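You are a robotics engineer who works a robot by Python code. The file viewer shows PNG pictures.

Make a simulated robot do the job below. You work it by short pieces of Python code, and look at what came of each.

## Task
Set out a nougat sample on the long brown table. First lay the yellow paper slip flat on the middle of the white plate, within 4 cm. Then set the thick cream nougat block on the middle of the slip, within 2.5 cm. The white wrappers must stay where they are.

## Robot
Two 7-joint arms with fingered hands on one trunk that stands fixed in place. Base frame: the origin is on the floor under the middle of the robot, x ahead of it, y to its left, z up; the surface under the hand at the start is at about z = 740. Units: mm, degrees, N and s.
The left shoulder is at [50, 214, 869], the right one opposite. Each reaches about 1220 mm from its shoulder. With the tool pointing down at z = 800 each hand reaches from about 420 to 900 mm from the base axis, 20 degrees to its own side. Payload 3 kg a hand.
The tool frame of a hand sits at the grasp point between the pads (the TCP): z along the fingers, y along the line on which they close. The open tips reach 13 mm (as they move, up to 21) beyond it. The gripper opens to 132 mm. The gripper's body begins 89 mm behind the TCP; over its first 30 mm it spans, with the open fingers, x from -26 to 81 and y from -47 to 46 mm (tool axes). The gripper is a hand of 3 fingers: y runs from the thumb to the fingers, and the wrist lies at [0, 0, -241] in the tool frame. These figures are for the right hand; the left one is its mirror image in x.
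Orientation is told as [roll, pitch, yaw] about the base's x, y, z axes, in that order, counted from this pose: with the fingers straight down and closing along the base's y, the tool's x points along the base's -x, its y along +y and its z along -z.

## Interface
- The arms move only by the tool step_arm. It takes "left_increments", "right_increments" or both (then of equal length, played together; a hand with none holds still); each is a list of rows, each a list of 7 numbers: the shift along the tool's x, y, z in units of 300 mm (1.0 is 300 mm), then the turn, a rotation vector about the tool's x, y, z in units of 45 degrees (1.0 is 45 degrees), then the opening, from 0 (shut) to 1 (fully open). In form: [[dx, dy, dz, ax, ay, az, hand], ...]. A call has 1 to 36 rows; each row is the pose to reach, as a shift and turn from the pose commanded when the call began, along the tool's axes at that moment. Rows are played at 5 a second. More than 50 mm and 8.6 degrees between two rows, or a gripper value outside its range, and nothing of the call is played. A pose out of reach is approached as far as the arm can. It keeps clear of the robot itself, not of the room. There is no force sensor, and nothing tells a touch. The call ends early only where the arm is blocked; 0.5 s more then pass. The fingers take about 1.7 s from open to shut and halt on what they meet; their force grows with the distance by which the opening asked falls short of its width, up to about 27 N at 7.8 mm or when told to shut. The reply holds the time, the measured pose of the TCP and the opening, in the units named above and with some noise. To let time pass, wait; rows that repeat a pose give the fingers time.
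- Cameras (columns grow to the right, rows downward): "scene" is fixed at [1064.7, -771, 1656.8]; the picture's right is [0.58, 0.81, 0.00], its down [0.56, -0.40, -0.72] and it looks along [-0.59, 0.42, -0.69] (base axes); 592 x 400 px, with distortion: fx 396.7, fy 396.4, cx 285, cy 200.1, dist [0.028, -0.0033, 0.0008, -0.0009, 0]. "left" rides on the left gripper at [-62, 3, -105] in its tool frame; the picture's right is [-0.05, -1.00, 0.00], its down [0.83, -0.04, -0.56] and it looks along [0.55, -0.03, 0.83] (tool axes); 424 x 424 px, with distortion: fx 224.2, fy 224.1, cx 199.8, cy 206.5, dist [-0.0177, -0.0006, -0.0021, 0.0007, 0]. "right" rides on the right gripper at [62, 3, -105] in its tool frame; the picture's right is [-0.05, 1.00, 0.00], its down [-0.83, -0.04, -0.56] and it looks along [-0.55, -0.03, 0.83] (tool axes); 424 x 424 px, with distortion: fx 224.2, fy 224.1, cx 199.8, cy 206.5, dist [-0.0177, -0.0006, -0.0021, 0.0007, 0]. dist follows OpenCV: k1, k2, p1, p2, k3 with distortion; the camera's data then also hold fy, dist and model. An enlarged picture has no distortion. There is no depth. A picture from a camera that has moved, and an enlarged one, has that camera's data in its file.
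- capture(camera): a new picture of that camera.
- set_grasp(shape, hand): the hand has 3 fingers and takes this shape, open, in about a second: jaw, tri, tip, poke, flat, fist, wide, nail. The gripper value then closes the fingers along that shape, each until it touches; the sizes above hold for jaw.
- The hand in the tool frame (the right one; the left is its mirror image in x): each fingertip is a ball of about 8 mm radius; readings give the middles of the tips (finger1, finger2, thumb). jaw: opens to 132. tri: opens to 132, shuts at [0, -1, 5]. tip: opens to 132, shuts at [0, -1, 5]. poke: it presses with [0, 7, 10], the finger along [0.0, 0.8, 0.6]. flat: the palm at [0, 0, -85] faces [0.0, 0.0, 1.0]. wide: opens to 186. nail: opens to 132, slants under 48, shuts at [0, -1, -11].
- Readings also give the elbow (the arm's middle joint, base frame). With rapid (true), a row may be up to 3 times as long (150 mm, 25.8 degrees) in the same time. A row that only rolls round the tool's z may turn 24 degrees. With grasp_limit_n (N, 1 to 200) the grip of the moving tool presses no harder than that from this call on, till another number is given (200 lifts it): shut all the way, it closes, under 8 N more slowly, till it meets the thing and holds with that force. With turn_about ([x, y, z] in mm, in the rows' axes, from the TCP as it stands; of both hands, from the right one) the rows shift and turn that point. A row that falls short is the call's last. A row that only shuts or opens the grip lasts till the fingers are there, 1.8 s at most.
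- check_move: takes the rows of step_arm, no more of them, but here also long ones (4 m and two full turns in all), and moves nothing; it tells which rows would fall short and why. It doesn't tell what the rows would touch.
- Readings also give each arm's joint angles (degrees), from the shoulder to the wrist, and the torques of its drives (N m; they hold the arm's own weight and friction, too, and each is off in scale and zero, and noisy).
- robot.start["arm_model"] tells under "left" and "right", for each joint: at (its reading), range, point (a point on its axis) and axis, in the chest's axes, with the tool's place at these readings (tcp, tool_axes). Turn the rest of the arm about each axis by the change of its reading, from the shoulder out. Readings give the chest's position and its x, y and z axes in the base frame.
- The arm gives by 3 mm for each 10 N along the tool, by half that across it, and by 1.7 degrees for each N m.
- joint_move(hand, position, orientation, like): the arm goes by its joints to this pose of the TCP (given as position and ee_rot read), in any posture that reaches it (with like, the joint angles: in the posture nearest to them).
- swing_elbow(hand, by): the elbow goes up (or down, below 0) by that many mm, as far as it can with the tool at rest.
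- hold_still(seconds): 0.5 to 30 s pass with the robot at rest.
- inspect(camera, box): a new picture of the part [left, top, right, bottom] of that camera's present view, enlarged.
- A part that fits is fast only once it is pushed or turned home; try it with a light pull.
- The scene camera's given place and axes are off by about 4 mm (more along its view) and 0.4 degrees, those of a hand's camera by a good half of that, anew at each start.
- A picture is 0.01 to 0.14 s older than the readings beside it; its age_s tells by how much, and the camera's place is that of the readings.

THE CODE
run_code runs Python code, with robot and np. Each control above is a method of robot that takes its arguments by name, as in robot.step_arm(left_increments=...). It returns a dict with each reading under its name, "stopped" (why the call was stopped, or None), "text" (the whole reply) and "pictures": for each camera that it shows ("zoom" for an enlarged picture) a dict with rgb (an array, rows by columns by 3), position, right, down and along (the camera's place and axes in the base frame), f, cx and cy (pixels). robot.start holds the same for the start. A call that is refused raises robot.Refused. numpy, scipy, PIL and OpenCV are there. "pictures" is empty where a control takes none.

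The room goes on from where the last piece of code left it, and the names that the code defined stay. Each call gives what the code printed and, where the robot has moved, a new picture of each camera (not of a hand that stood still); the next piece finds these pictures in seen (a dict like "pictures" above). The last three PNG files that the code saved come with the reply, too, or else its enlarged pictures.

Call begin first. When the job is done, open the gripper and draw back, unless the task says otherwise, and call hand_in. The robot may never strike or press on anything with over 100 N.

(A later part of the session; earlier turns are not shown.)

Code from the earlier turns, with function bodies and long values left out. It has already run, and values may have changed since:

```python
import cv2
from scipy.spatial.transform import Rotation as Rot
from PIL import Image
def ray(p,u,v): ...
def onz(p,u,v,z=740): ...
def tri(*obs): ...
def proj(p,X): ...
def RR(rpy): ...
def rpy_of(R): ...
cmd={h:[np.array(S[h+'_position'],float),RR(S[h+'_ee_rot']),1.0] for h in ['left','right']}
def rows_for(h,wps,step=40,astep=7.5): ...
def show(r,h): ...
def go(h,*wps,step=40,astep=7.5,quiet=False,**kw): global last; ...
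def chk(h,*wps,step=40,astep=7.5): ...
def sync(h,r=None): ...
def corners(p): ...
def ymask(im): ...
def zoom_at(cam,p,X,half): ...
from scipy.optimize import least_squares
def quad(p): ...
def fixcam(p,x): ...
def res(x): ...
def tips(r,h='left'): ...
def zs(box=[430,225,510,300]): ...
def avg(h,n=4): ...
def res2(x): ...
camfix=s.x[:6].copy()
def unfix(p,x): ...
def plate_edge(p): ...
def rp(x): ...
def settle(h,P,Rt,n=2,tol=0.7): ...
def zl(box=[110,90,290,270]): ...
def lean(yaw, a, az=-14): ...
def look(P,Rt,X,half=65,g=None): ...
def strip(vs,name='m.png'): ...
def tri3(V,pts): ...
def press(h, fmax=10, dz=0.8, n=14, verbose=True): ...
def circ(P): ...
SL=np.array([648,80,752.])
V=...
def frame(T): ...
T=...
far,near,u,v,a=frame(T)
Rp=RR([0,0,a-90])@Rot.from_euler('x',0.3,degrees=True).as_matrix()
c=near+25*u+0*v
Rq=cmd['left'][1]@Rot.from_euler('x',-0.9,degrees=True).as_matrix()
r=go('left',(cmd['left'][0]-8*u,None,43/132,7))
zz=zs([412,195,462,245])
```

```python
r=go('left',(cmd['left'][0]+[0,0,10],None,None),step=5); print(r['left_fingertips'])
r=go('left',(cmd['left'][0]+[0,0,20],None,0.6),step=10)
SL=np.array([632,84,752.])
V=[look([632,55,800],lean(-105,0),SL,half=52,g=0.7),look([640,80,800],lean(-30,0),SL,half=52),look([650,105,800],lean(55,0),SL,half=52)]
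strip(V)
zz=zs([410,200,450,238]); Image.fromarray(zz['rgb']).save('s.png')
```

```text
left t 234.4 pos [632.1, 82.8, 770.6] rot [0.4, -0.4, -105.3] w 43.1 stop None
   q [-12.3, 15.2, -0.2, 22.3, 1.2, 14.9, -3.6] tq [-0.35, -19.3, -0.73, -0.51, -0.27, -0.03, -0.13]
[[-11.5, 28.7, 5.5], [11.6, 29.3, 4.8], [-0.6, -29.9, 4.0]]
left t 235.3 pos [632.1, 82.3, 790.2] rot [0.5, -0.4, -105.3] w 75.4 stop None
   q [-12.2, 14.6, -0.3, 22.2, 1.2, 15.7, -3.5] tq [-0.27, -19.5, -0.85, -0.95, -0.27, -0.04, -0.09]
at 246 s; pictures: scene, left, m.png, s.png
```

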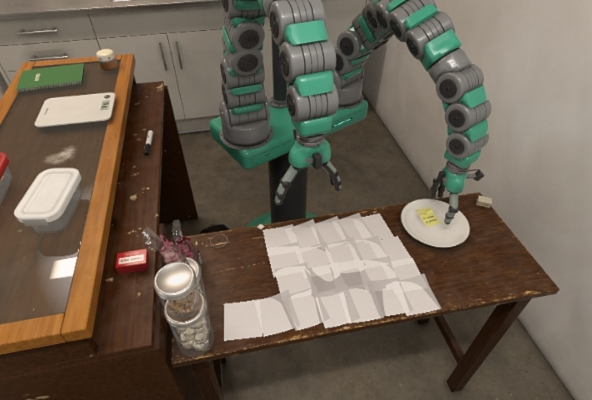

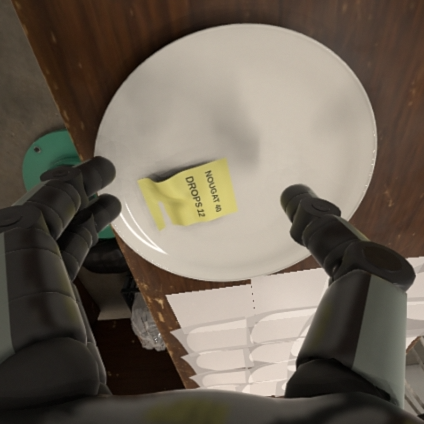

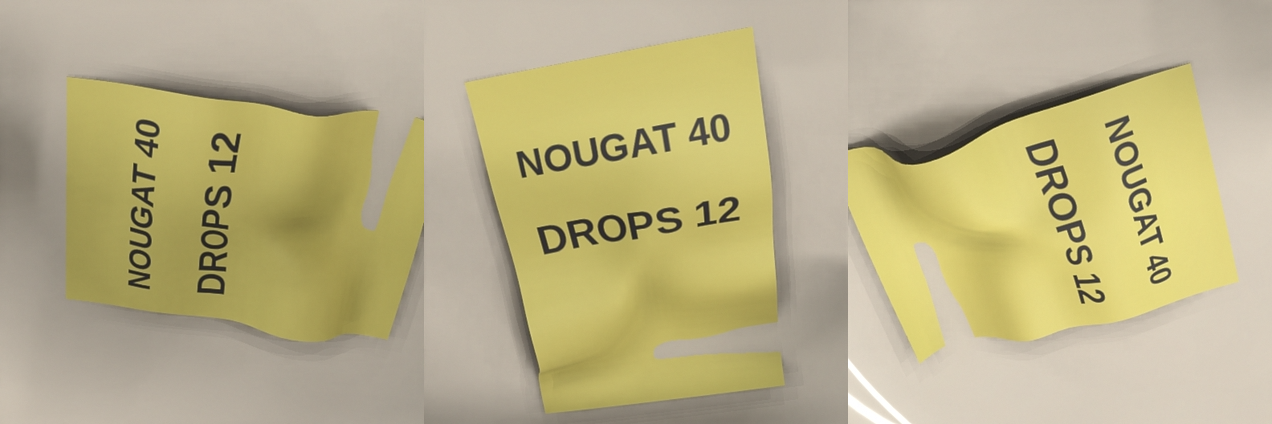

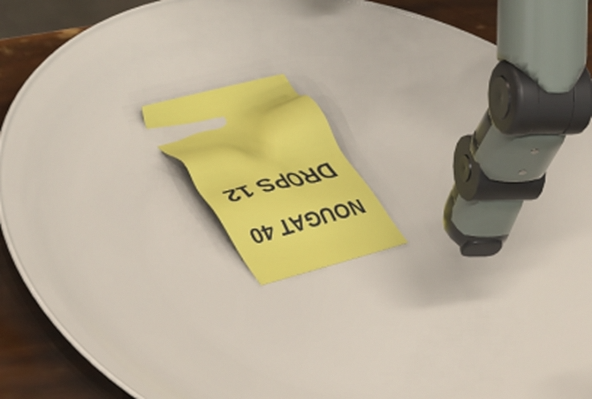

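```python
T=tri3(V,{'far-R':[(67,74),(753,28),(1239,282)],'far-L':[(67,298),(464,82),(1191,63)],
'near-R':[None,(784,386),(919,362)],'near-L':[(388,340),(545,413),None],
'tearR':[(378,111),(778,321),(975,336)],'tearEnd':[(367,229),(653,351),(922,243)],'ridge-L':[(315,342),(538,362),(905,164)],'ridge-R':[(312,116),(777,290),(1028,341)]})
far,near,u,v,a=frame(T)
p=fixcam(seen['left'],camfix)
e=plate_edge(p); P=np.array([onz(p,*q,760) for q in e]); 
s_=least_squares(lambda x:np.hypot(P[:,0]-x[0],P[:,1]-x[1])-x[2],[660,80,100],loss='cauchy'); print(s_.x,len(e))
```

```text
far-R [653.82  50.22 747.1 ] [0.6, 0.8, 0.6]
far-L [668.17  98.95 747.21] [0.7, 0.7, 0.6]
near-R [588.22  72.97 755.61] [0.1, 0.1]
near-L [601.39 121.93 750.21] [0.1, 0.1]
tearR [598.53  68.52 748.47] [0.4, 0.5, 0.3]
tearEnd [603.35  94.14 748.34] [0.6, 0.8, 0.5]
ridge-L [616.9  113.22 757.92] [0.4, 0.7, 0.8]
ridge-R [610.3   64.87 754.72] [1.1, 1.3, 0.4]
far [660.99  74.59 747.15] near [594.81  97.45 752.91] L 70.02687093224077 ang -19.05768700940742 sides 69.95101598471112 70.68676796264155
[606.62  15.69 190.76] 294
at 246 s; pictures: none, as the robot has not moved
```

```python
PC=np.array([659.2,74.8,747.5])
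Rp=RR([0,0,a-90])
c=far-17*u
r=go('left',([645,85,805],lean(-30,0),0.3),([c[0],c[1],795],Rp,0.0),grasp_limit_n=10)
r=robot.hold_still(seconds=1.5)
r=go('left',([c[0],c[1],775],None,None),step=8,quiet=True)
r=settle('left',np.array([c[0],c[1],764]),Rp,n=2); print(r['left_fingertips'])
r=press('left',1.8,dz=0.6,n=16); show(r,'left'); print(r['left_fingertips'])
h=zl()
r=go('left',(cmd['left'][0]+12*u,None,None),step=2)
h=zl(); zz=zs([410,200,456,242])
```

```text
left t 253.5 pos [645.2, 80.6, 794.7] rot [-0.1, -0.2, -108.9] w 0.3 stop None
   q [-11.7, 15.2, -0.9, 21.0, 1.8, 16.9, -6.9] tq [-0.16, -19.91, -0.46, -1.45, -0.15, 0.08, -0.11]
left t 258.8 pos [645.6, 79.2, 764.5] rot [0.3, 0.1, -109.3] w 0.3 stop None
   q [-11.8, 16.0, -1.0, 21.4, 1.7, 15.4, -7.2] tq [-0.43, -21.63, -0.91, -0.47, -0.22, -0.11, -0.16]
[[-12.1, 2.5, 4.0], [10.9, 3.4, 3.5], [0.1, -3.6, 3.6]]
[644.8, 80.0, 763.0] 0.3 | [644.9, 80.0, 763.0] -0.0 | [645.8, 80.7, 761.0] -0.5 | [645.8, 80.7, 761.0] 0.1 | [643.5, 80.7, 759.2] 0.1 | [645.2, 79.9, 761.0] 0.0 | [645.3, 79.9, 761.1] 0.8 | [644.4, 79.7, 759.2] 0.2 | [644.5, 79.7, 758.9] 7.1 | 
left t 267.6 pos [644.5, 79.7, 758.9] rot [0.3, 0.1, -109.3] w 0.3 stop None
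   q [-11.8, 16.1, -1.0, 21.4, 1.8, 15.2, -7.2] tq [-0.5, -15.95, -0.39, 2.45, -0.28, 0.66, -0.07]
[[-12.7, 1.5, 3.9], [11.9, 2.0, 4.1], [0.6, -4.3, 1.8]]
left t 269.5 pos [657.2, 77.7, 760.0] rot [0.3, 0.1, -109.3] w 0.3 stop None
   q [-11.7, 16.6, -1.0, 20.6, 1.7, 15.8, -7.1] tq [-0.5, -18.96, -0.62, -0.48, -0.26, 0.34, -0.13]
at 269 s; pictures: scene, left, 476_zoom.png, 478_zoom.png, 479_zoom.png
```

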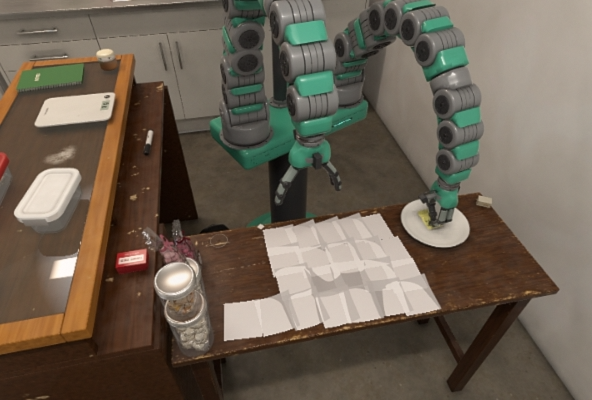

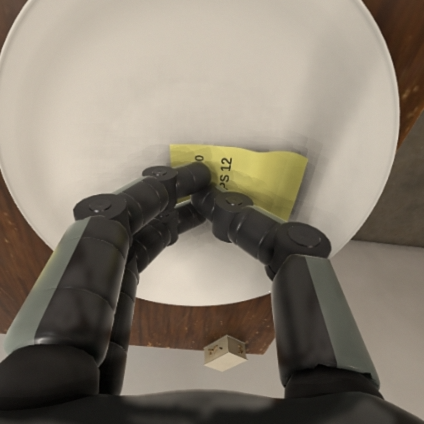

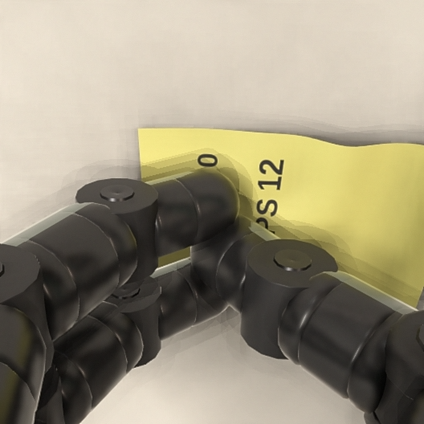

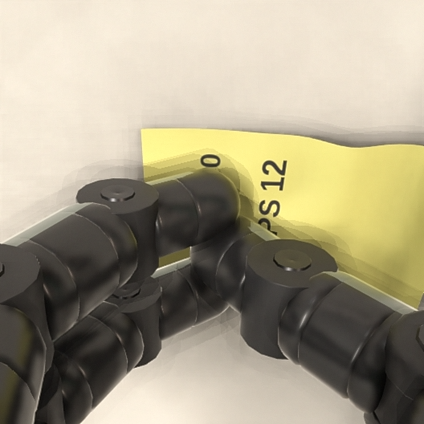

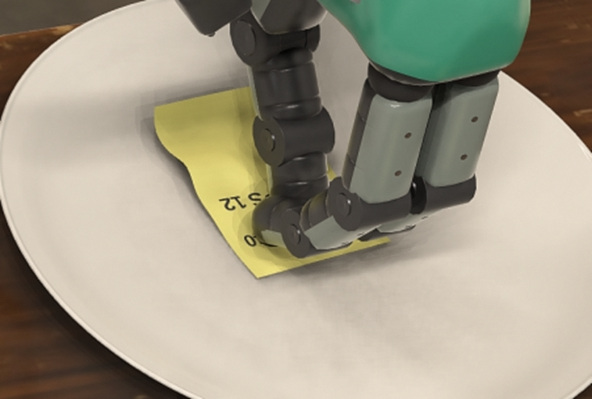

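```python
r=go('left',(cmd['left'][0]+20*u+[0,0,-0.3],None,None),step=2)
r=go('left',(cmd['left'][0]+[0,0,10],None,None),step=4)
r=go('left',(cmd['left'][0]+[0,0,20],None,0.3),step=10)
SL=np.array([658,75,752.])
V=[look([658,50,800],lean(-105,0),SL,half=58,g=0.7),look([660,75,800],lean(-30,0),SL,half=58),look([668,98,800],lean(55,0),SL,half=58)]
strip(V)
zz=zs([415,203,455,241]); Image.fromarray(zz['rgb']).save('s.png')
```

```text
left t 271.8 pos [673.9, 71.5, 759.1] rot [0.2, 0.1, -109.3] w 0.3 stop None
   q [-11.7, 17.4, -1.2, 19.2, 1.8, 17.0, -6.7] tq [-0.38, -21.22, -0.71, -0.94, -0.24, 0.11, -0.1]
left t 272.9 pos [675.0, 70.3, 768.6] rot [0.3, 0.1, -109.3] w 0.3 stop None
   q [-11.7, 17.2, -1.2, 19.1, 1.8, 17.3, -6.7] tq [-0.15, -19.38, -0.61, -1.04, -0.26, 0.0, -0.1]
left t 273.8 pos [674.9, 70.7, 787.7] rot [0.3, 0.1, -109.3] w 30.8 stop None
   q [-11.7, 16.6, -1.2, 19.0, 1.8, 18.0, -6.8] tq [-0.6, -21.83, -0.61, -1.88, -0.26, -0.06, -0.06]
at 282 s; pictures: scene, left, m.png, s.png
```

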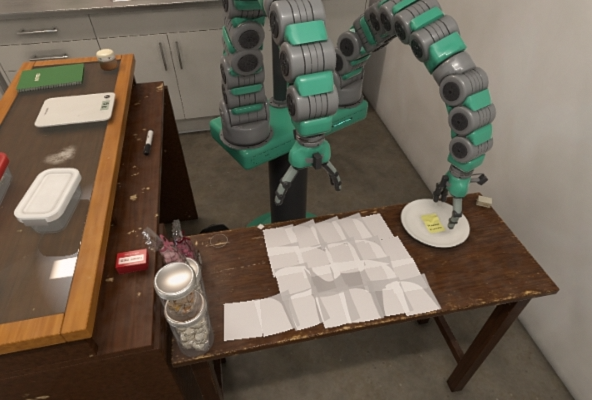

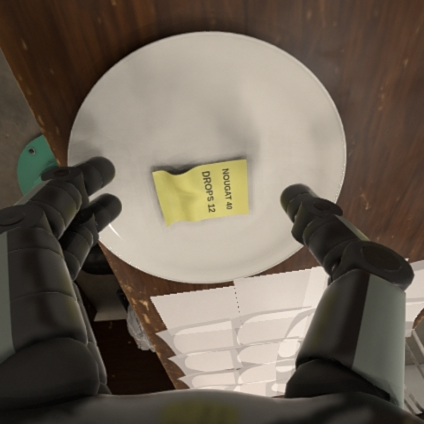

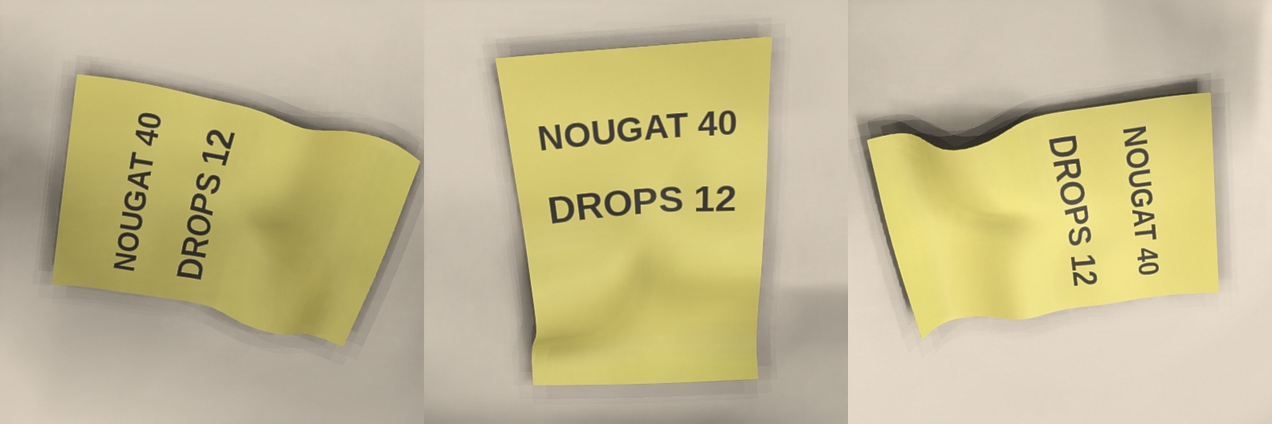

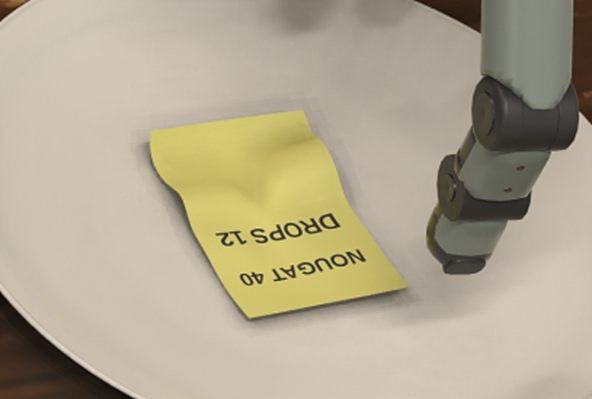

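```python
T=tri3(V,{'far-R':[(77,74),(772,37),(1219,292)],'far-L':[(52,282),(496,58),(1211,93)],
'near-R':[(420,160),(758,379),(921,342)],'near-L':[(343,346),(534,385),(867,139)],
'ridge-L':[(278,334),(533,335),(950,150)],'ridge-R':[(305,128),(759,285),(1020,320)]})
far,near,u,v,a=frame(T); print((far+near)/2)
def uv(X): return np.array([(X-near)@u,(X-near)@v,X[2]])
for k in T: print(k,uv(T[k]))
```

```text
far-R [678.9   37.62 750.  ] [0.2, 0.3, 0.2]
far-L [698.48  84.01 750.79] [0.3, 0.4, 0.2]
near-R [614.83  66.68 756.56] [0.2, 0.7, 0.6]
near-L [634.92 113.28 753.95] [0.2, 0.3, 0.1]
ridge-L [649.11 104.09 758.47] [0.7, 0.9, 0.3]
ridge-R [635.9   57.46 753.2 ] [0.9, 1.0, 0.1]
far [688.69  60.82 750.39] near [624.88  89.98 755.25] L 70.160681303213 ang -24.562272615016134 sides 70.65125588440134 70.0470211652478
[656.78  75.4  752.82]
far-R [ 70.9  -25.17 750.  ]
far-L [ 69.42  25.17 750.79]
near-R [  0.55 -25.37 756.56]
near-L [ -0.55  25.37 753.95]
ridge-L [ 16.18  22.9  758.47]
ridge-R [ 23.55 -25.   753.2 ]
at 282 s; pictures: none, as the robot has not moved
```

```python
def pat(uu,vv,yo=0,F=7,du=0):
    Rp=RR([0,0,a-90+yo]); c=near+uu*u+vv*v
    go('left',([c[0],c[1],777],Rp,0.0),step=15,quiet=True)
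    settle('left',np.array([c[0],c[1],773]),Rp,n=1)
    c=c+du*u
    go('left',([c[0],c[1],762],None,None),step=2,quiet=True)
    r=press('left',F,dz=0.8,n=12,verbose=False); print('pressed at',r['left_position'],r['left_joint torques'])
    h=robot.capture(camera='left')['pictures']['left']
    go('left',(cmd['left'][0]+[0,0,20],None,None),step=5,quiet=True)
    return h
r=go('left',([655,85,805],lean(-30,0),0.3),([645,90,795],RR([0,0,a-90]),0.0),grasp_limit_n=10)
robot.hold_still(seconds=1.5)
h1=pat(17,10,F=6,du=2)
s1=zs([415,203,455,241])
h2=pat(24,-10,F=6)
def look3(g=0.7):
    go('left',(np.r_[cmd['left'][0][:2],795],None,0.3),step=10,quiet=True)
    V=[look([658,55,805],lean(-110,0),SL,half=58,g=g),look([660,75,805],lean(-30,0),SL,half=58),look([668,98,805],lean(55,0),SL,half=58)]
    strip(V); zz=zs([415,203,455,241]); Image.fromarray(zz['rgb']).save('s.png'); return V
strip([h1,h2],'p.png')
V=look3()
```

```text
left t 286.8 pos [643.6, 90.5, 796.2] rot [0.6, 0.0, -114.5] w 0.1 stop None
   q [-13.3, 14.9, 1.7, 21.4, -3.1, 16.4, -11.6] tq [0.34, -19.84, -1.11, -1.0, -0.17, -0.1, -0.05]
left t 290.7 pos [645.1, 92.6, 772.9] rot [0.0, 0.0, -114.3] w 0.1 stop None
   q [-13.1, 15.7, 1.6, 21.4, -3.2, 15.8, -11.5] tq [-0.38, -20.1, -1.12, -1.11, -0.26, 0.03, -0.08]

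pressed at [646.5, 91.1, 759.6] [-0.25, -15.9, -0.9, 0.88, -0.26, 0.02, -0.06]
left t 299.0 pos [642.5, 71.6, 771.7] rot [0.0, 0.1, -114.9] w 0.1 stop None
   q [-14.6, 15.8, 1.1, 21.2, -2.1, 15.9, -10.4] tq [-0.44, -20.19, -0.96, -1.23, -0.23, 0.03, -0.09]

pressed at [642.7, 71.0, 758.7] [-0.48, -15.66, -0.79, 1.48, -0.23, 0.5, -0.08]
at 316 s; pictures: scene, left, p.png, m.png, s.png
```

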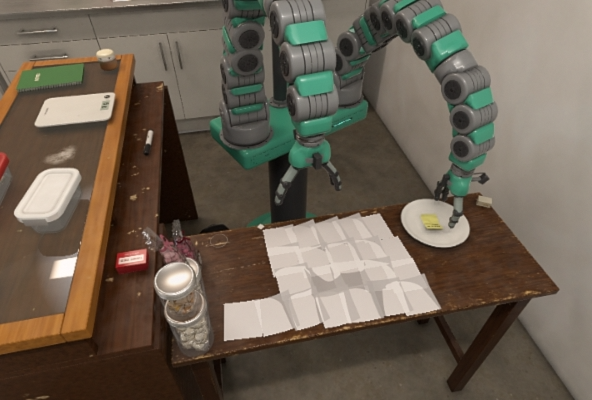

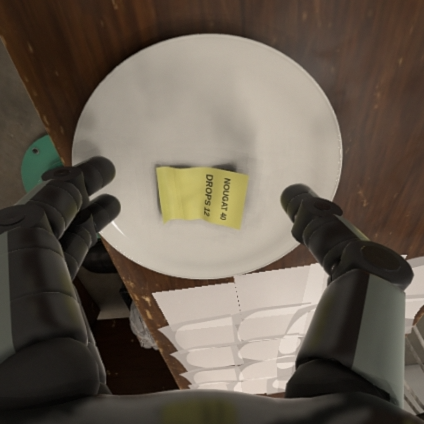

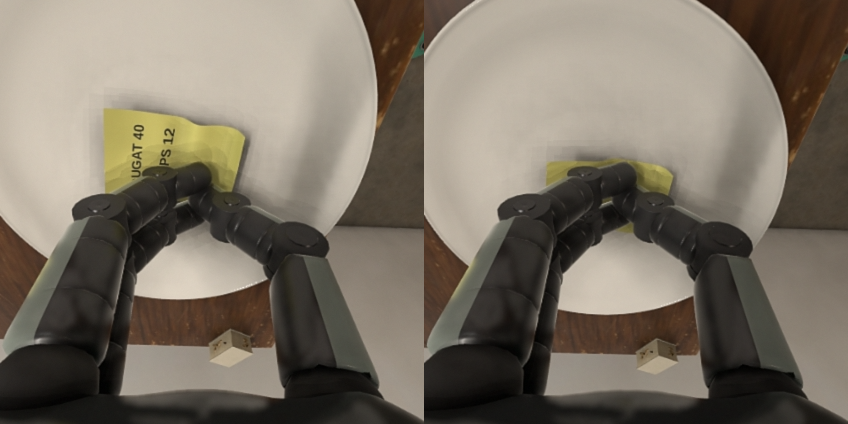

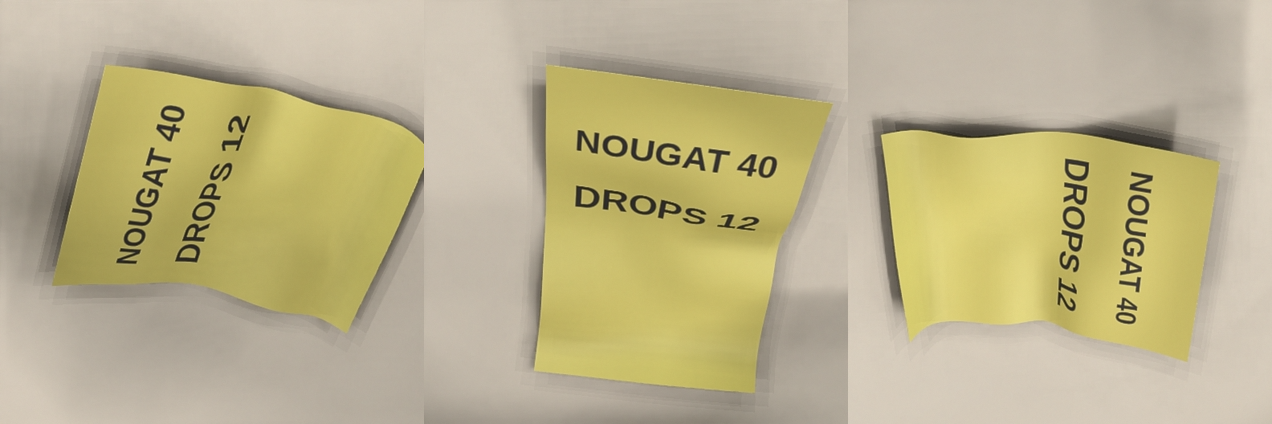

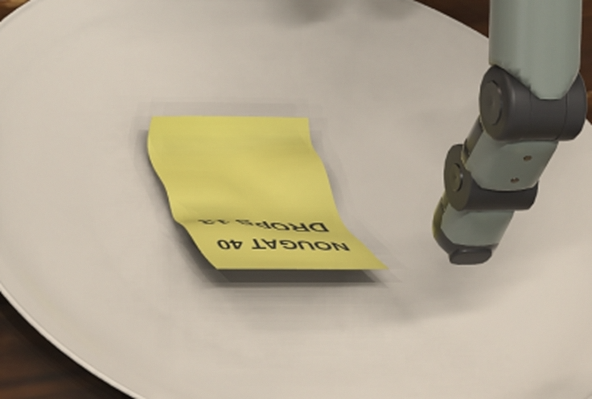

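```python
def contour(p):
    m=cv2.morphologyEx(ymask2(p['rgb']),cv2.MORPH_CLOSE,np.ones((3,3)))
    cs,_=cv2.findContours(m,cv2.RETR_EXTERNAL,cv2.CHAIN_APPROX_NONE)
    return max(cs,key=cv2.contourArea)[:,0].astype(float)
def ymask2(im):
    im=im.astype(float); return (((im[...,1]-im[...,2])/(im[...,1]+1)>0.3)&(im[...,1]>70)&(im[...,1]>0.85*im[...,0])).astype(np.uint8)
def corners4(c):
    for eps in range(6,60,2):
        q=cv2.approxPolyDP(cv2.convexHull(c.astype(np.int32)),eps,True)[:,0]
        if len(q)<=4: return q.astype(float)
NAMES=['far-R','far-L','near-R','near-L']
def shape(V,T0):
    cs=[contour(p) for p in V]; qs=[corners4(c) for c in cs]; T={}; px={}
    for k in NAMES:
        ob=[]; px[k]=[]
        for p,q in zip(V,qs):
            e=proj(p,T0[k]); qq=q[np.argmin(np.linalg.norm(q-e,axis=1))]; px[k].append(qq)
            if 1<qq.min() and qq.max()<422: ob.append((p,*qq))
        T[k],e=tri(*ob); print(k,T[k],e)
    far,near,u,v,a=frame(T); print('mid',(far+near)/2)
    for side in 'RL':
        A,B=T['near-'+side],T['far-'+side]; d=B-A; d[2]=0; d/=np.linalg.norm(d); n=np.array([-d[1],d[0],0])
        for i in (0,2):
            c=cs[i]; ia=np.argmin(np.linalg.norm(c-px['near-'+side][i],axis=1)); ib=np.argmin(np.linalg.norm(c-px['far-'+side][i],axis=1))
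            N=len(c); idx=np.arange(ia,ia+(ib-ia)%N+1)%N if (ib-ia)%N<N/2 else np.arange(ib,ib+(ia-ib)%N+1)%N
            P=[]
            for q in c[idx[::3]]:
                o,dd=ray(V[i],*q); X=o+dd*((A-o)@n)/(dd@n); P.append([(X-near)@u,X[2]])
            P=np.array(P); P=P[np.argsort(P[:,0])]
            print(side,i,np.round(np.interp(np.arange(0,76,5),P[:,0],P[:,1])-747.5,1).tolist())
    return T,far,near,u,v,a
T,far,near,u,v,a=shape(V,T)
```

```text
far-R [666.34  32.93 762.74] [0.0, 0.1, 0.1]
far-L [694.52  74.34 760.95] [0.1, 0.2, 0.1]
near-R [612.49  69.46 757.89] [0.1, 0.1]
near-L [636.96 112.64 751.52] [0.1, 0.1, 0.0]
far [680.43  53.64 761.85] near [624.72  91.05 754.71] L 67.09824771670887 ang -33.88462475792274 sides 65.24290192812894 69.77573128452983
mid [652.58  72.34 758.28]
R 0 [6.2, 0.4, -1.5, -0.7, 0.9, 2.2, 1.0, 1.1, 3.6, 6.0, 7.4, 9.1, 11.5, 14.2, 15.4, 15.4]
R 2 [10.3, 5.0, 2.4, 2.2, 2.8, 2.9, 1.4, 1.4, 5.1, 7.3, 8.9, 10.3, 12.1, 14.7, 15.2, 15.2]
L 0 [3.2, 0.7, 1.5, 2.2, 1.9, 0.6, -0.6, -0.5, 0.4, 3.0, 5.6, 7.8, 10.0, 12.6, 13.5, 13.5]
L 2 [2.7, 0.9, 2.8, 4.5, 4.2, 2.4, 0.5, 0.2, 1.1, 3.2, 5.5, 7.5, 9.9, 12.3, 13.6, 13.6]
at 316 s; pictures: none, as the robot has not moved
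```

```python
def both(u1,u2,vv=0,F=3,close=0,rev=True,top=782):
    # fingers at u1, thumb at u2 (rev) 
    yaw=a+90 if rev else a-90
    Rp=RR([0,0,yaw])@Rot.from_euler('x',-0.7,degrees=True).as_matrix()
    c=near+(u1+u2)/2*u+vv*v; g=(abs(u2-u1)-16.5)/132
    go('left',([c[0],c[1],top+10],Rp,g),step=15,quiet=True,grasp_limit_n=200)
    go('left',([c[0],c[1],top],Rp,g),step=15,quiet=True)
    settle('left',np.array([c[0],c[1],top-2]),Rp,n=1)
    go('left',([c[0],c[1],764],None,None),step=2.5,quiet=True)
    r=press('left',F,dz=0.6,n=14,verbose=False); print('pressed at',r['left_position'],r['left_joint torques'],r['left_fingertips'])
    return g
g=both(2,62,vv=-3)
h=zl([100,90,300,290]); zz=zs([410,200,456,242])
```

```text
left t 318.8 pos [649.9, 71.0, 779.6] rot [1.1, 0.1, 56.4] w 44.0 stop None
   q [2.7, 15.6, -15.5, 19.3, 25.0, 18.4, 152.0] tq [-0.29, -19.13, 2.88, -1.13, -0.29, 0.05, -0.05]

pressed at [648.3, 71.8, 760.3] [-0.63, -14.44, 2.53, 2.04, -0.35, 0.57, -0.09] [[-12.3, 29.8, 5.6], [12.3, 29.2, 5.6], [0.3, -31.2, 4.4]]
at 327 s; pictures: scene, left, 567_zoom.png, 568_zoom.png
```

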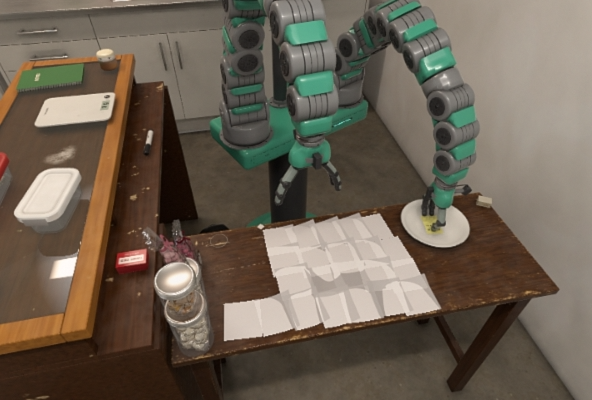

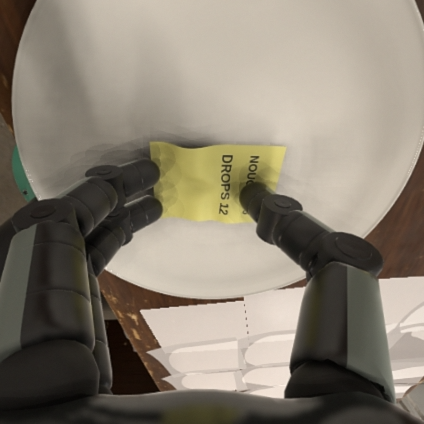

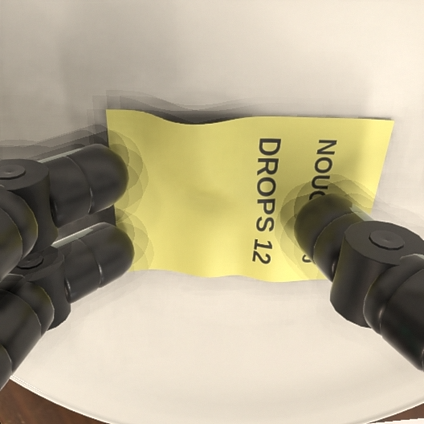

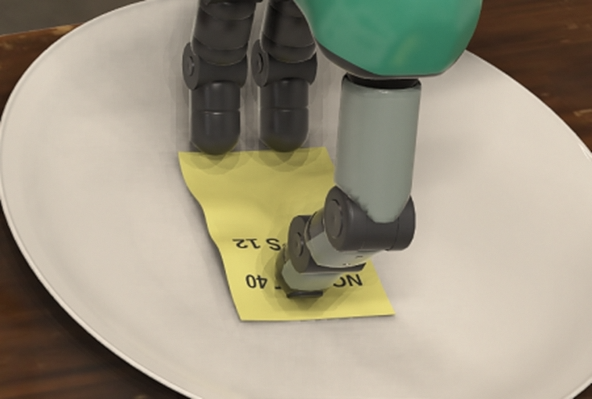

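```python
def look3r():
    go('left',(cmd['left'][0]+[0,0,14],None,None),step=4,quiet=True,grasp_limit_n=200)
    go('left',(np.r_[cmd['left'][0][:2],795],None,0.4),step=10,quiet=True)
    order=[([668,98,805],55),([660,75,805],-30),([652,55,805],-115)]
    fwd=rpy_of(cmd['left'][1])[2]>-30
    if not fwd: order=order[::-1]
    V=[look(P,lean(y,0),SL,half=64,g=0.7) for P,y in order]
    if fwd: V=V[::-1]
    strip(V); zz=zs([415,203,455,241]); Image.fromarray(zz['rgb']).save('s.png'); return V
SL=np.array([654,73,751.])
V=look3r()
T,far,near,u,v,a=shape(V,T)
```

```text
far-R [674.35  29.41 751.54] [1.1, 0.9, 1.6]
far-L [700.76  71.79 749.69] [0.7, 0.9, 1.3]
near-R [616.48  65.9  756.83] [2.1, 0.7, 1.4]
near-L [640.58 110.17 752.45] [0.4, 0.5, 0.4]
far [687.55  50.6  750.62] near [628.53  88.04 754.64] L 69.8975546324095 ang -32.3851014883028 sides 68.61918313176707 71.43382927514679
mid [658.04  69.32 752.63]
R 0 [8.8, 6.4, 2.9, 3.1, 3.9, 4.3, 3.3, 2.4, 2.8, 3.4, 3.5, 3.2, 3.5, 3.6, 4.7, 6.2]
R 2 [9.4, 3.7, 2.3, 2.4, 3.1, 2.6, 0.8, 1.0, 2.9, 3.7, 3.2, 3.2, 3.1, 3.5, 3.9, 3.9]
L 0 [6.0, 3.3, 3.5, 4.8, 4.8, 3.7, 1.1, -0.5, -0.7, 0.3, 0.9, 1.3, 1.8, 2.3, 3.3, 3.3]
L 2 [4.0, 2.7, 5.2, 7.3, 6.8, 4.4, 2.0, 1.3, 1.2, 0.4, 0.9, 0.7, 0.6, 1.1, 2.7, 2.7]
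at 337 s; pictures: scene, left, m.png, s.png
```

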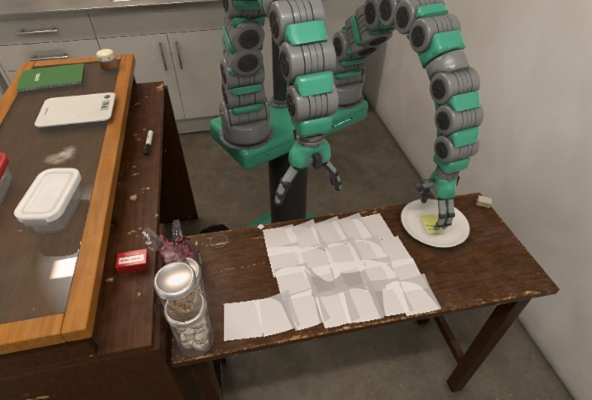

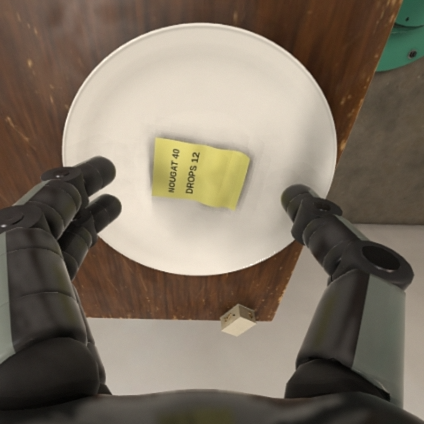

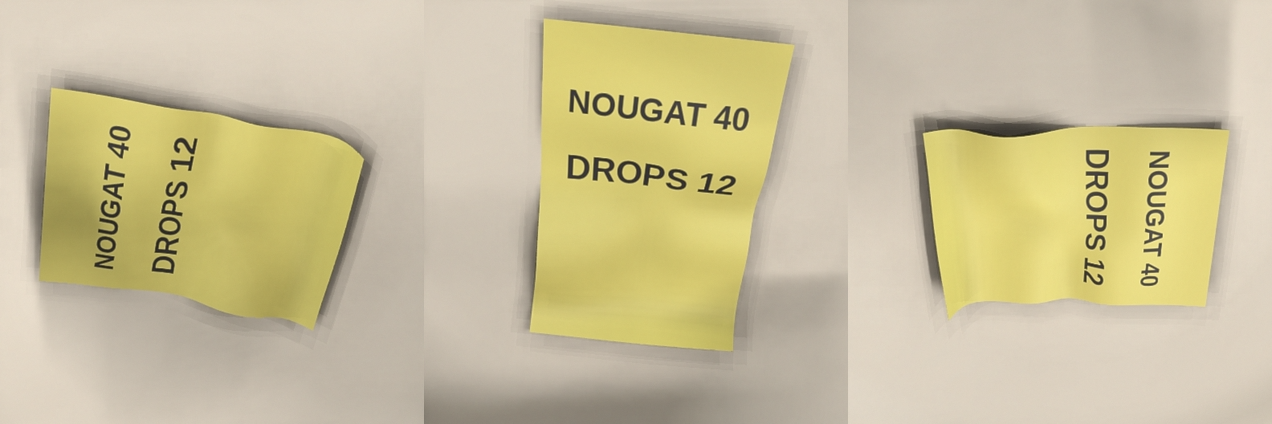

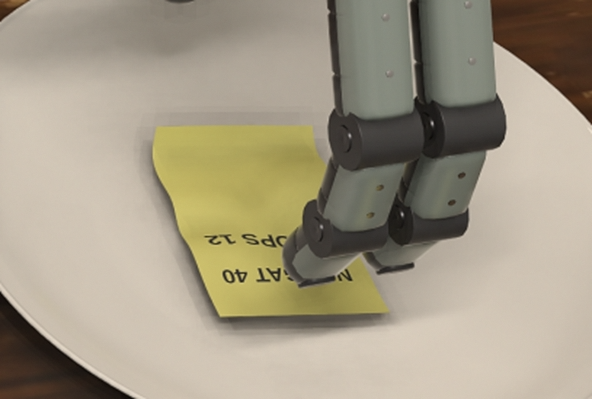

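```python
go('left',([660,75,805],lean(-30,0),0.3),([645,80,800],lean(50,0),0.1),quiet=True)
g=both(-1,20,vv=-9,F=4,top=776)
h1=zl([100,90,300,290]); zz=zs([410,200,456,242])
go('left',(cmd['left'][0]+[0,0,14],None,None),step=4,quiet=True)
g=both(-1,20,vv=11,F=4,top=776)
h2=zl([100,90,300,290]); strip([h1,h2],'p.png')
V=look3r()
T,far,near,u,v,a=shape(V,T)
```

```text
left t 345.4 pos [631.7, 75.1, 775.7] rot [0.6, -0.1, 57.5] w 4.5 stop None
   q [2.1, 14.9, -16.2, 20.8, 28.7, 17.2, 150.4] tq [-0.3, -18.84, 2.73, -1.02, -0.3, 0.13, -0.08]

pressed at [631.7, 75.4, 761.2] [-0.42, -16.65, 2.58, -0.26, -0.31, 0.15, -0.04] [[-12.1, 9.8, 4.9], [11.8, 11.5, 4.7], [-0.3, -11.2, 3.4]]
left t 361.5 pos [641.4, 94.9, 774.7] rot [0.8, -0.1, 58.0] w 4.5 stop None
   q [4.0, 15.1, -15.9, 20.5, 27.6, 17.4, 149.8] tq [-0.32, -18.75, 3.1, -0.97, -0.3, 0.09, -0.12]

pressed at [641.4, 93.4, 761.8] [-0.68, -12.63, 2.13, 2.91, -0.34, 0.57, -0.09] [[-12.1, 9.8, 4.9], [11.8, 11.5, 4.7], [-0.3, -11.2, 3.4]]
far-R [684.1   29.55 751.54] [0.2, 0.2]
far-L [707.79  73.49 749.75] [0.1, 0.1]
near-R [623.25  62.52 757.28] [0.5, 0.8, 0.5]
near-L [644.76 107.82 752.32] [0.4, 0.8, 0.7]
far [695.94  51.52 750.64] near [634.01  85.17 754.8 ] L 70.487655827099 ang -28.512131875845938 sides 69.43946570214847 71.81997853557385
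mid [664.97  68.35 752.72]
R 0 [9.8, 4.9, 2.3, 2.1, 2.8, 3.6, 2.1, 1.4, 2.2, 2.7, 2.5, 2.3, 2.1, 2.6, 3.8, 3.9]
R 2 [9.0, 4.1, 1.6, 1.3, 2.0, 2.4, 0.7, -0.1, 1.7, 3.0, 3.4, 3.0, 3.2, 3.6, 4.0, 4.0]
L 0 [5.1, 2.9, 3.4, 4.4, 4.5, 2.9, 0.7, -1.2, -1.5, -1.0, 0.1, 0.6, 0.6, 1.1, 2.1, 2.2]
L 2 [2.8, 1.5, 2.5, 4.8, 5.3, 4.2, 1.4, 0.2, -0.3, -0.8, -0.3, -0.3, -0.2, 0.4, 1.6, 2.3]
at 382 s; pictures: scene, left, p.png, m.png, s.png
```

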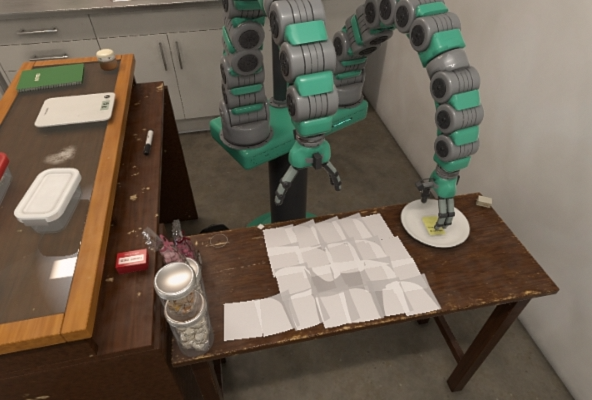

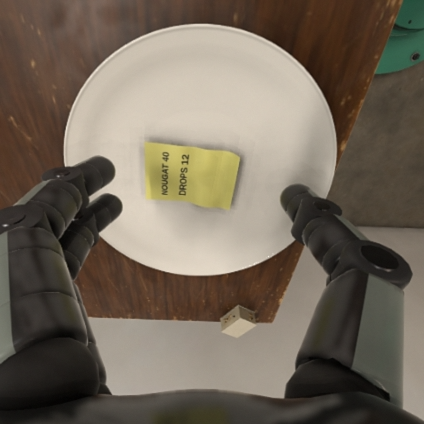

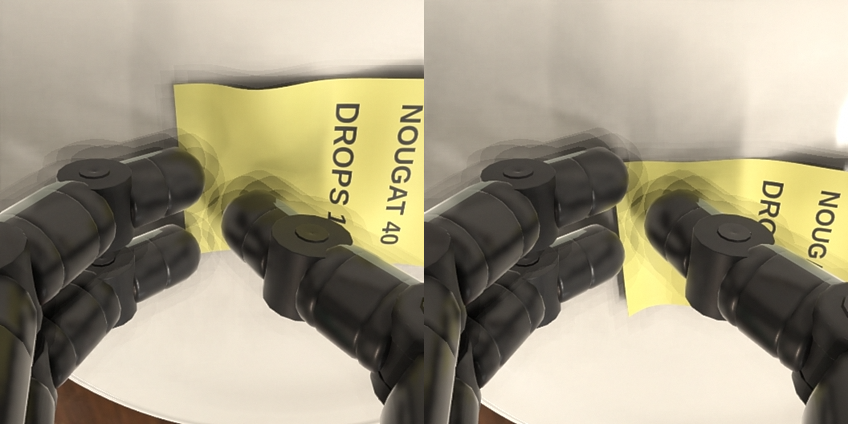

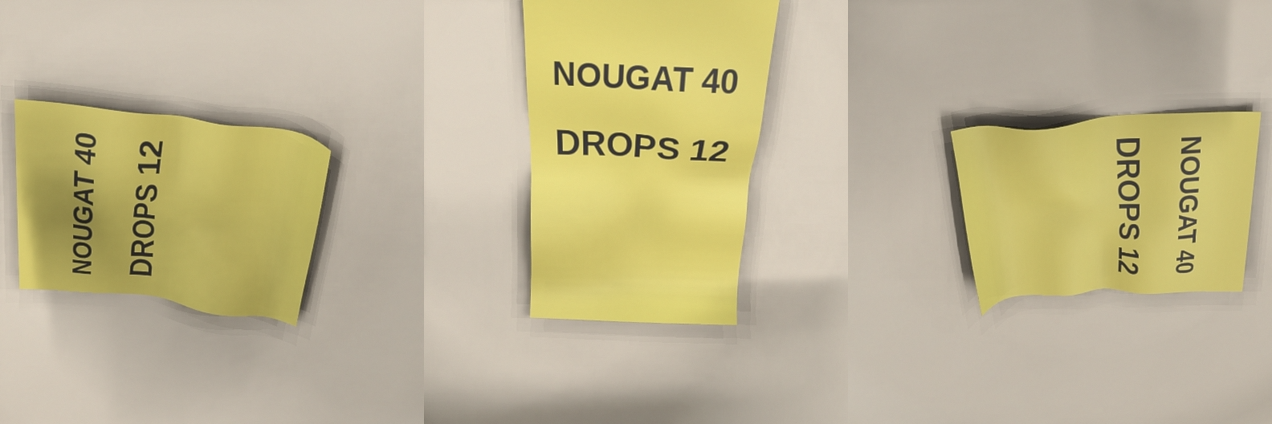

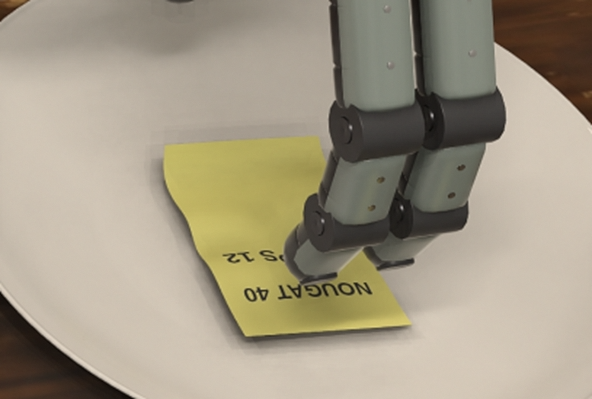

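```python
go('left',([660,75,805],lean(-30,0),0.3),([645,80,800],lean(50,0),0.1),quiet=True)
g=both(3,23,vv=-10,F=6,top=776)
h1=zl([100,90,300,290]); zz=zs([415,203,449,237]); Image.fromarray(zz['rgb']).save('p.png')
SL=np.array([663,69,751.])
V=look3r()
T,far,near,u,v,a=shape(V,T)
```

```text
left t 390.2 pos [641.2, 69.8, 775.2] rot [0.6, -0.1, 61.6] w 3.5 stop None
   q [4.4, 15.1, -18.0, 19.9, 30.6, 17.9, 155.1] tq [-0.59, -18.22, 3.22, -0.69, -0.29, 0.08, -0.12]

pressed at [641.3, 70.6, 760.6] [-0.84, -13.51, 2.71, 2.62, -0.25, 0.66, -0.12] [[-11.8, 10.2, 5.0], [12.5, 9.0, 5.8], [-0.2, -11.4, 3.9]]
far-R [681.3   29.68 755.08] [0.2, 0.5, 0.5]
far-L [705.17  72.83 752.48] [0.4, 0.3, 0.6]
near-R [620.62  63.54 759.07] [0.1, 0.2, 0.2]
near-L [642.6  107.84 753.38] [0.4, 0.2, 0.6]
far [693.24  51.26 753.78] near [631.61  85.69 756.23] L 70.59559085140195 ang -29.197393086293765 sides 69.60571330227808 71.70582251089056
mid [662.42  68.47 755.  ]
R 0 [11.2, 5.1, 2.6, 3.0, 4.1, 4.7, 3.5, 3.1, 3.8, 4.4, 4.6, 4.3, 4.9, 5.2, 6.6, 6.4]
R 2 [11.5, 7.5, 4.7, 4.1, 4.9, 5.2, 3.8, 2.7, 4.6, 6.1, 6.5, 6.3, 6.3, 6.6, 7.0, 7.0]
L 0 [6.3, 4.7, 5.0, 6.0, 6.0, 5.2, 2.8, 0.9, 1.0, 1.6, 2.6, 3.2, 3.8, 4.4, 5.0, 5.0]
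L 2 [4.7, 3.4, 4.2, 6.4, 7.2, 6.3, 3.6, 1.8, 1.6, 1.6, 1.6, 1.5, 2.1, 2.1, 3.8, 4.5]
at 410 s; pictures: scene, p.png, m.png, s.png
```

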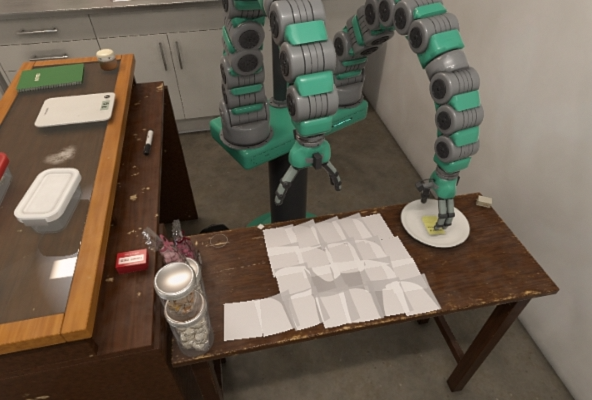

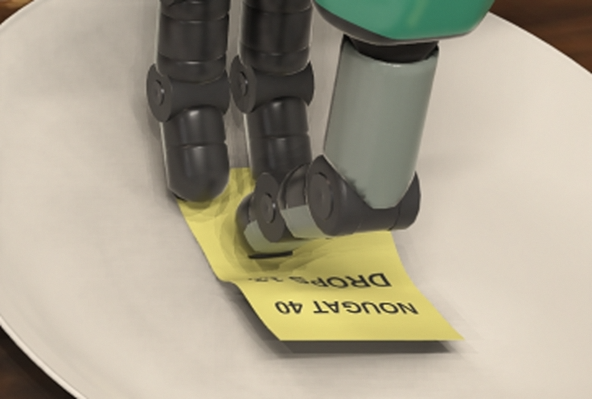

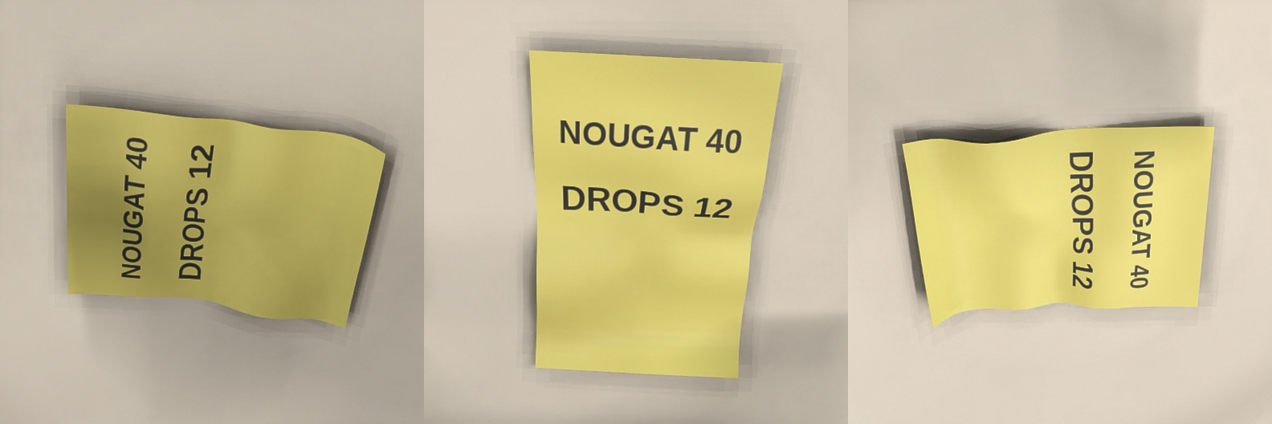

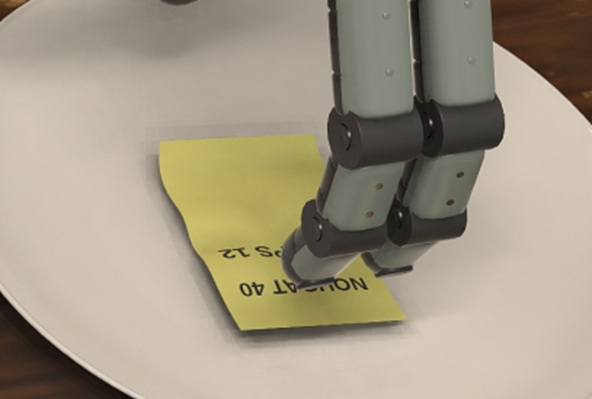

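```python
Rp=RR([0,0,a-90])@Rot.from_euler('x',-1.2,degrees=True).as_matrix()
c=near+17*u-20*v
go('left',([c[0],c[1],790],Rp,8.5/132),step=15,quiet=True)
go('left',([c[0],c[1],777],None,None),step=15,quiet=True)
settle('left',np.array([c[0],c[1],774]),Rp,n=2)
bx=[150,130,280,260]
hs=[zl(bx)]
go('left',([c[0],c[1],768],None,None),step=2,quiet=True); hs.append(zl(bx))
c2=c-2*u
go('left',([c2[0],c2[1],763.5],None,None),step=1.5); hs.append(zl(bx))
strip(hs,'p.png'); zz=zs([415,200,449,234]); Image.fromarray(zz['rgb']).save('s.png')
```

```text
left t 414.6 pos [637.1, 61.1, 774.3] rot [0.9, -0.3, -119.1] w 7.7 stop None
   q [-12.9, 15.4, -1.6, 21.8, 3.8, 15.3, -16.5] tq [-0.52, -19.88, -0.37, -1.17, -0.21, 0.01, -0.13]
left t 416.7 pos [636.4, 60.6, 763.1] rot [0.9, -0.3, -119.1] w 7.7 stop None
   q [-12.9, 15.7, -1.6, 21.9, 3.7, 14.8, -16.5] tq [-0.74, -21.17, -0.72, -0.37, -0.13, -0.03, -0.05]
at 417 s; pictures: scene, left, p.png, s.png
```

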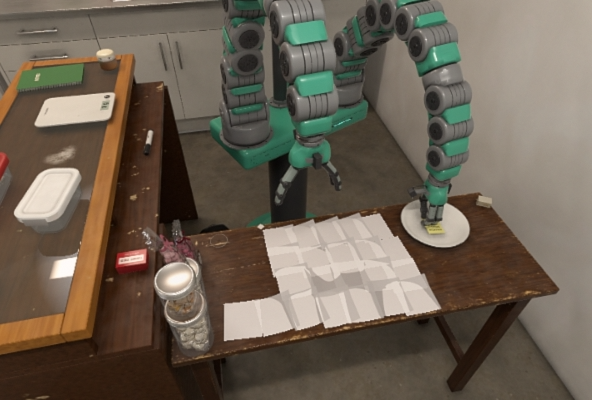

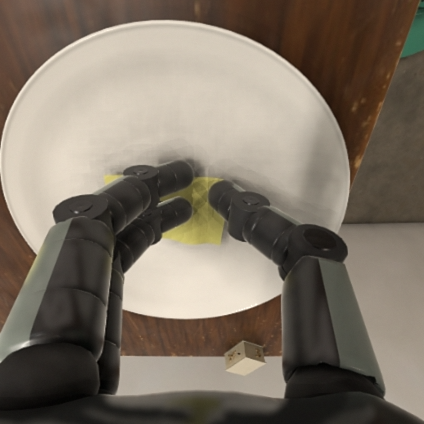

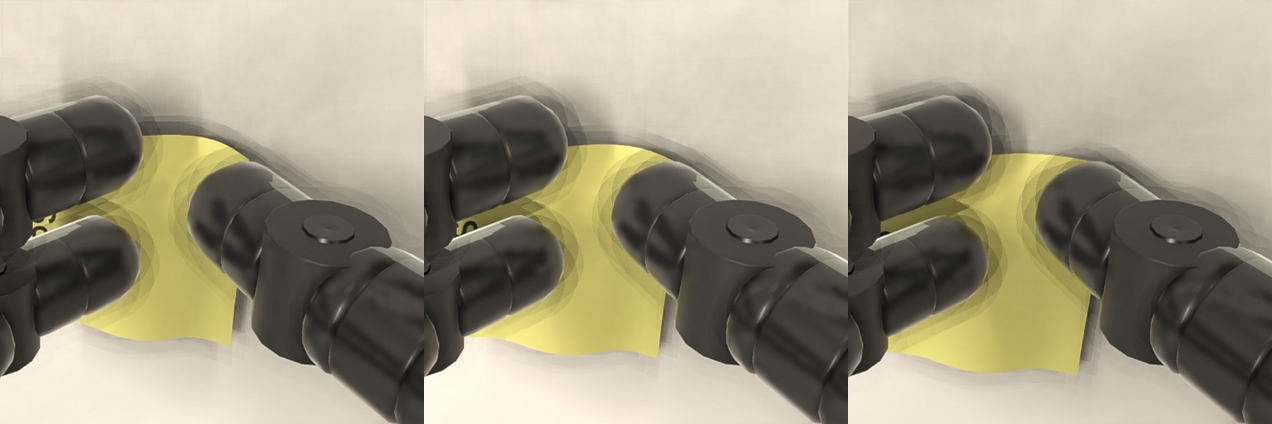

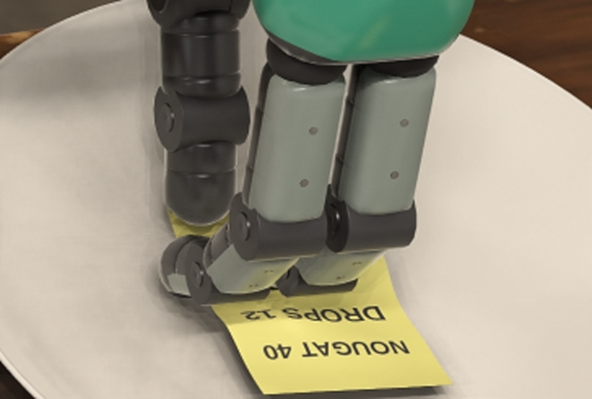

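```python
r=press('left',4,dz=0.6,n=10); show(r,'left')
h=zl(bx); Image.fromarray(h['rgb']).save('p.png')
V=look3r()
T,far,near,u,v,a=shape(V,T)
```

```text
[636.2, 60.4, 761.6] -0.1 | [636.3, 60.4, 761.6] 0.2 | [635.3, 61.8, 761.1] -0.1 | [635.3, 61.8, 760.8] 6.0 | 
left t 421.1 pos [635.3, 61.8, 760.8] rot [0.9, -0.3, -119.1] w 8.0 stop None
   q [-12.9, 15.8, -1.6, 21.9, 3.7, 14.8, -16.5] tq [-0.47, -16.45, -0.37, 0.67, -0.21, -0.12, -0.09]
far-R [675.97  25.96 752.03] [0.6, 0.8, 1.4]
far-L [703.82  67.69 749.7 ] [0.6, 0.9, 1.4]
near-R [617.49  65.66 757.32] [0.9, 0.6, 1.4]
near-L [643.79 108.39 752.85] [0.6, 1.1, 1.6]
far [689.89  46.82 750.86] near [630.64  87.02 755.09] L 71.60183269067137 ang -34.15662880635631 sides 70.88131609804431 72.58909426588609
mid [660.27  66.92 752.97]
R 0 [10.1, 5.4, 2.0, 1.5, 2.8, 3.4, 2.9, 1.7, 2.3, 3.4, 3.5, 3.0, 3.1, 3.4, 4.7, 5.5]
R 2 [10.9, 6.0, 3.5, 3.3, 4.2, 4.1, 2.5, 1.8, 3.8, 4.8, 4.6, 4.6, 4.5, 4.7, 5.3, 5.3]
L 0 [5.9, 3.5, 3.4, 4.5, 5.0, 4.1, 1.7, -0.3, -1.0, -0.4, 0.3, 1.0, 1.2, 1.9, 2.6, 2.7]
L 2 [4.6, 3.3, 5.0, 6.9, 7.0, 5.5, 2.6, 1.9, 1.5, 1.0, 1.2, 1.3, 1.5, 1.6, 3.4, 3.4]
at 431 s; pictures: scene, left, p.png, m.png, s.png
```

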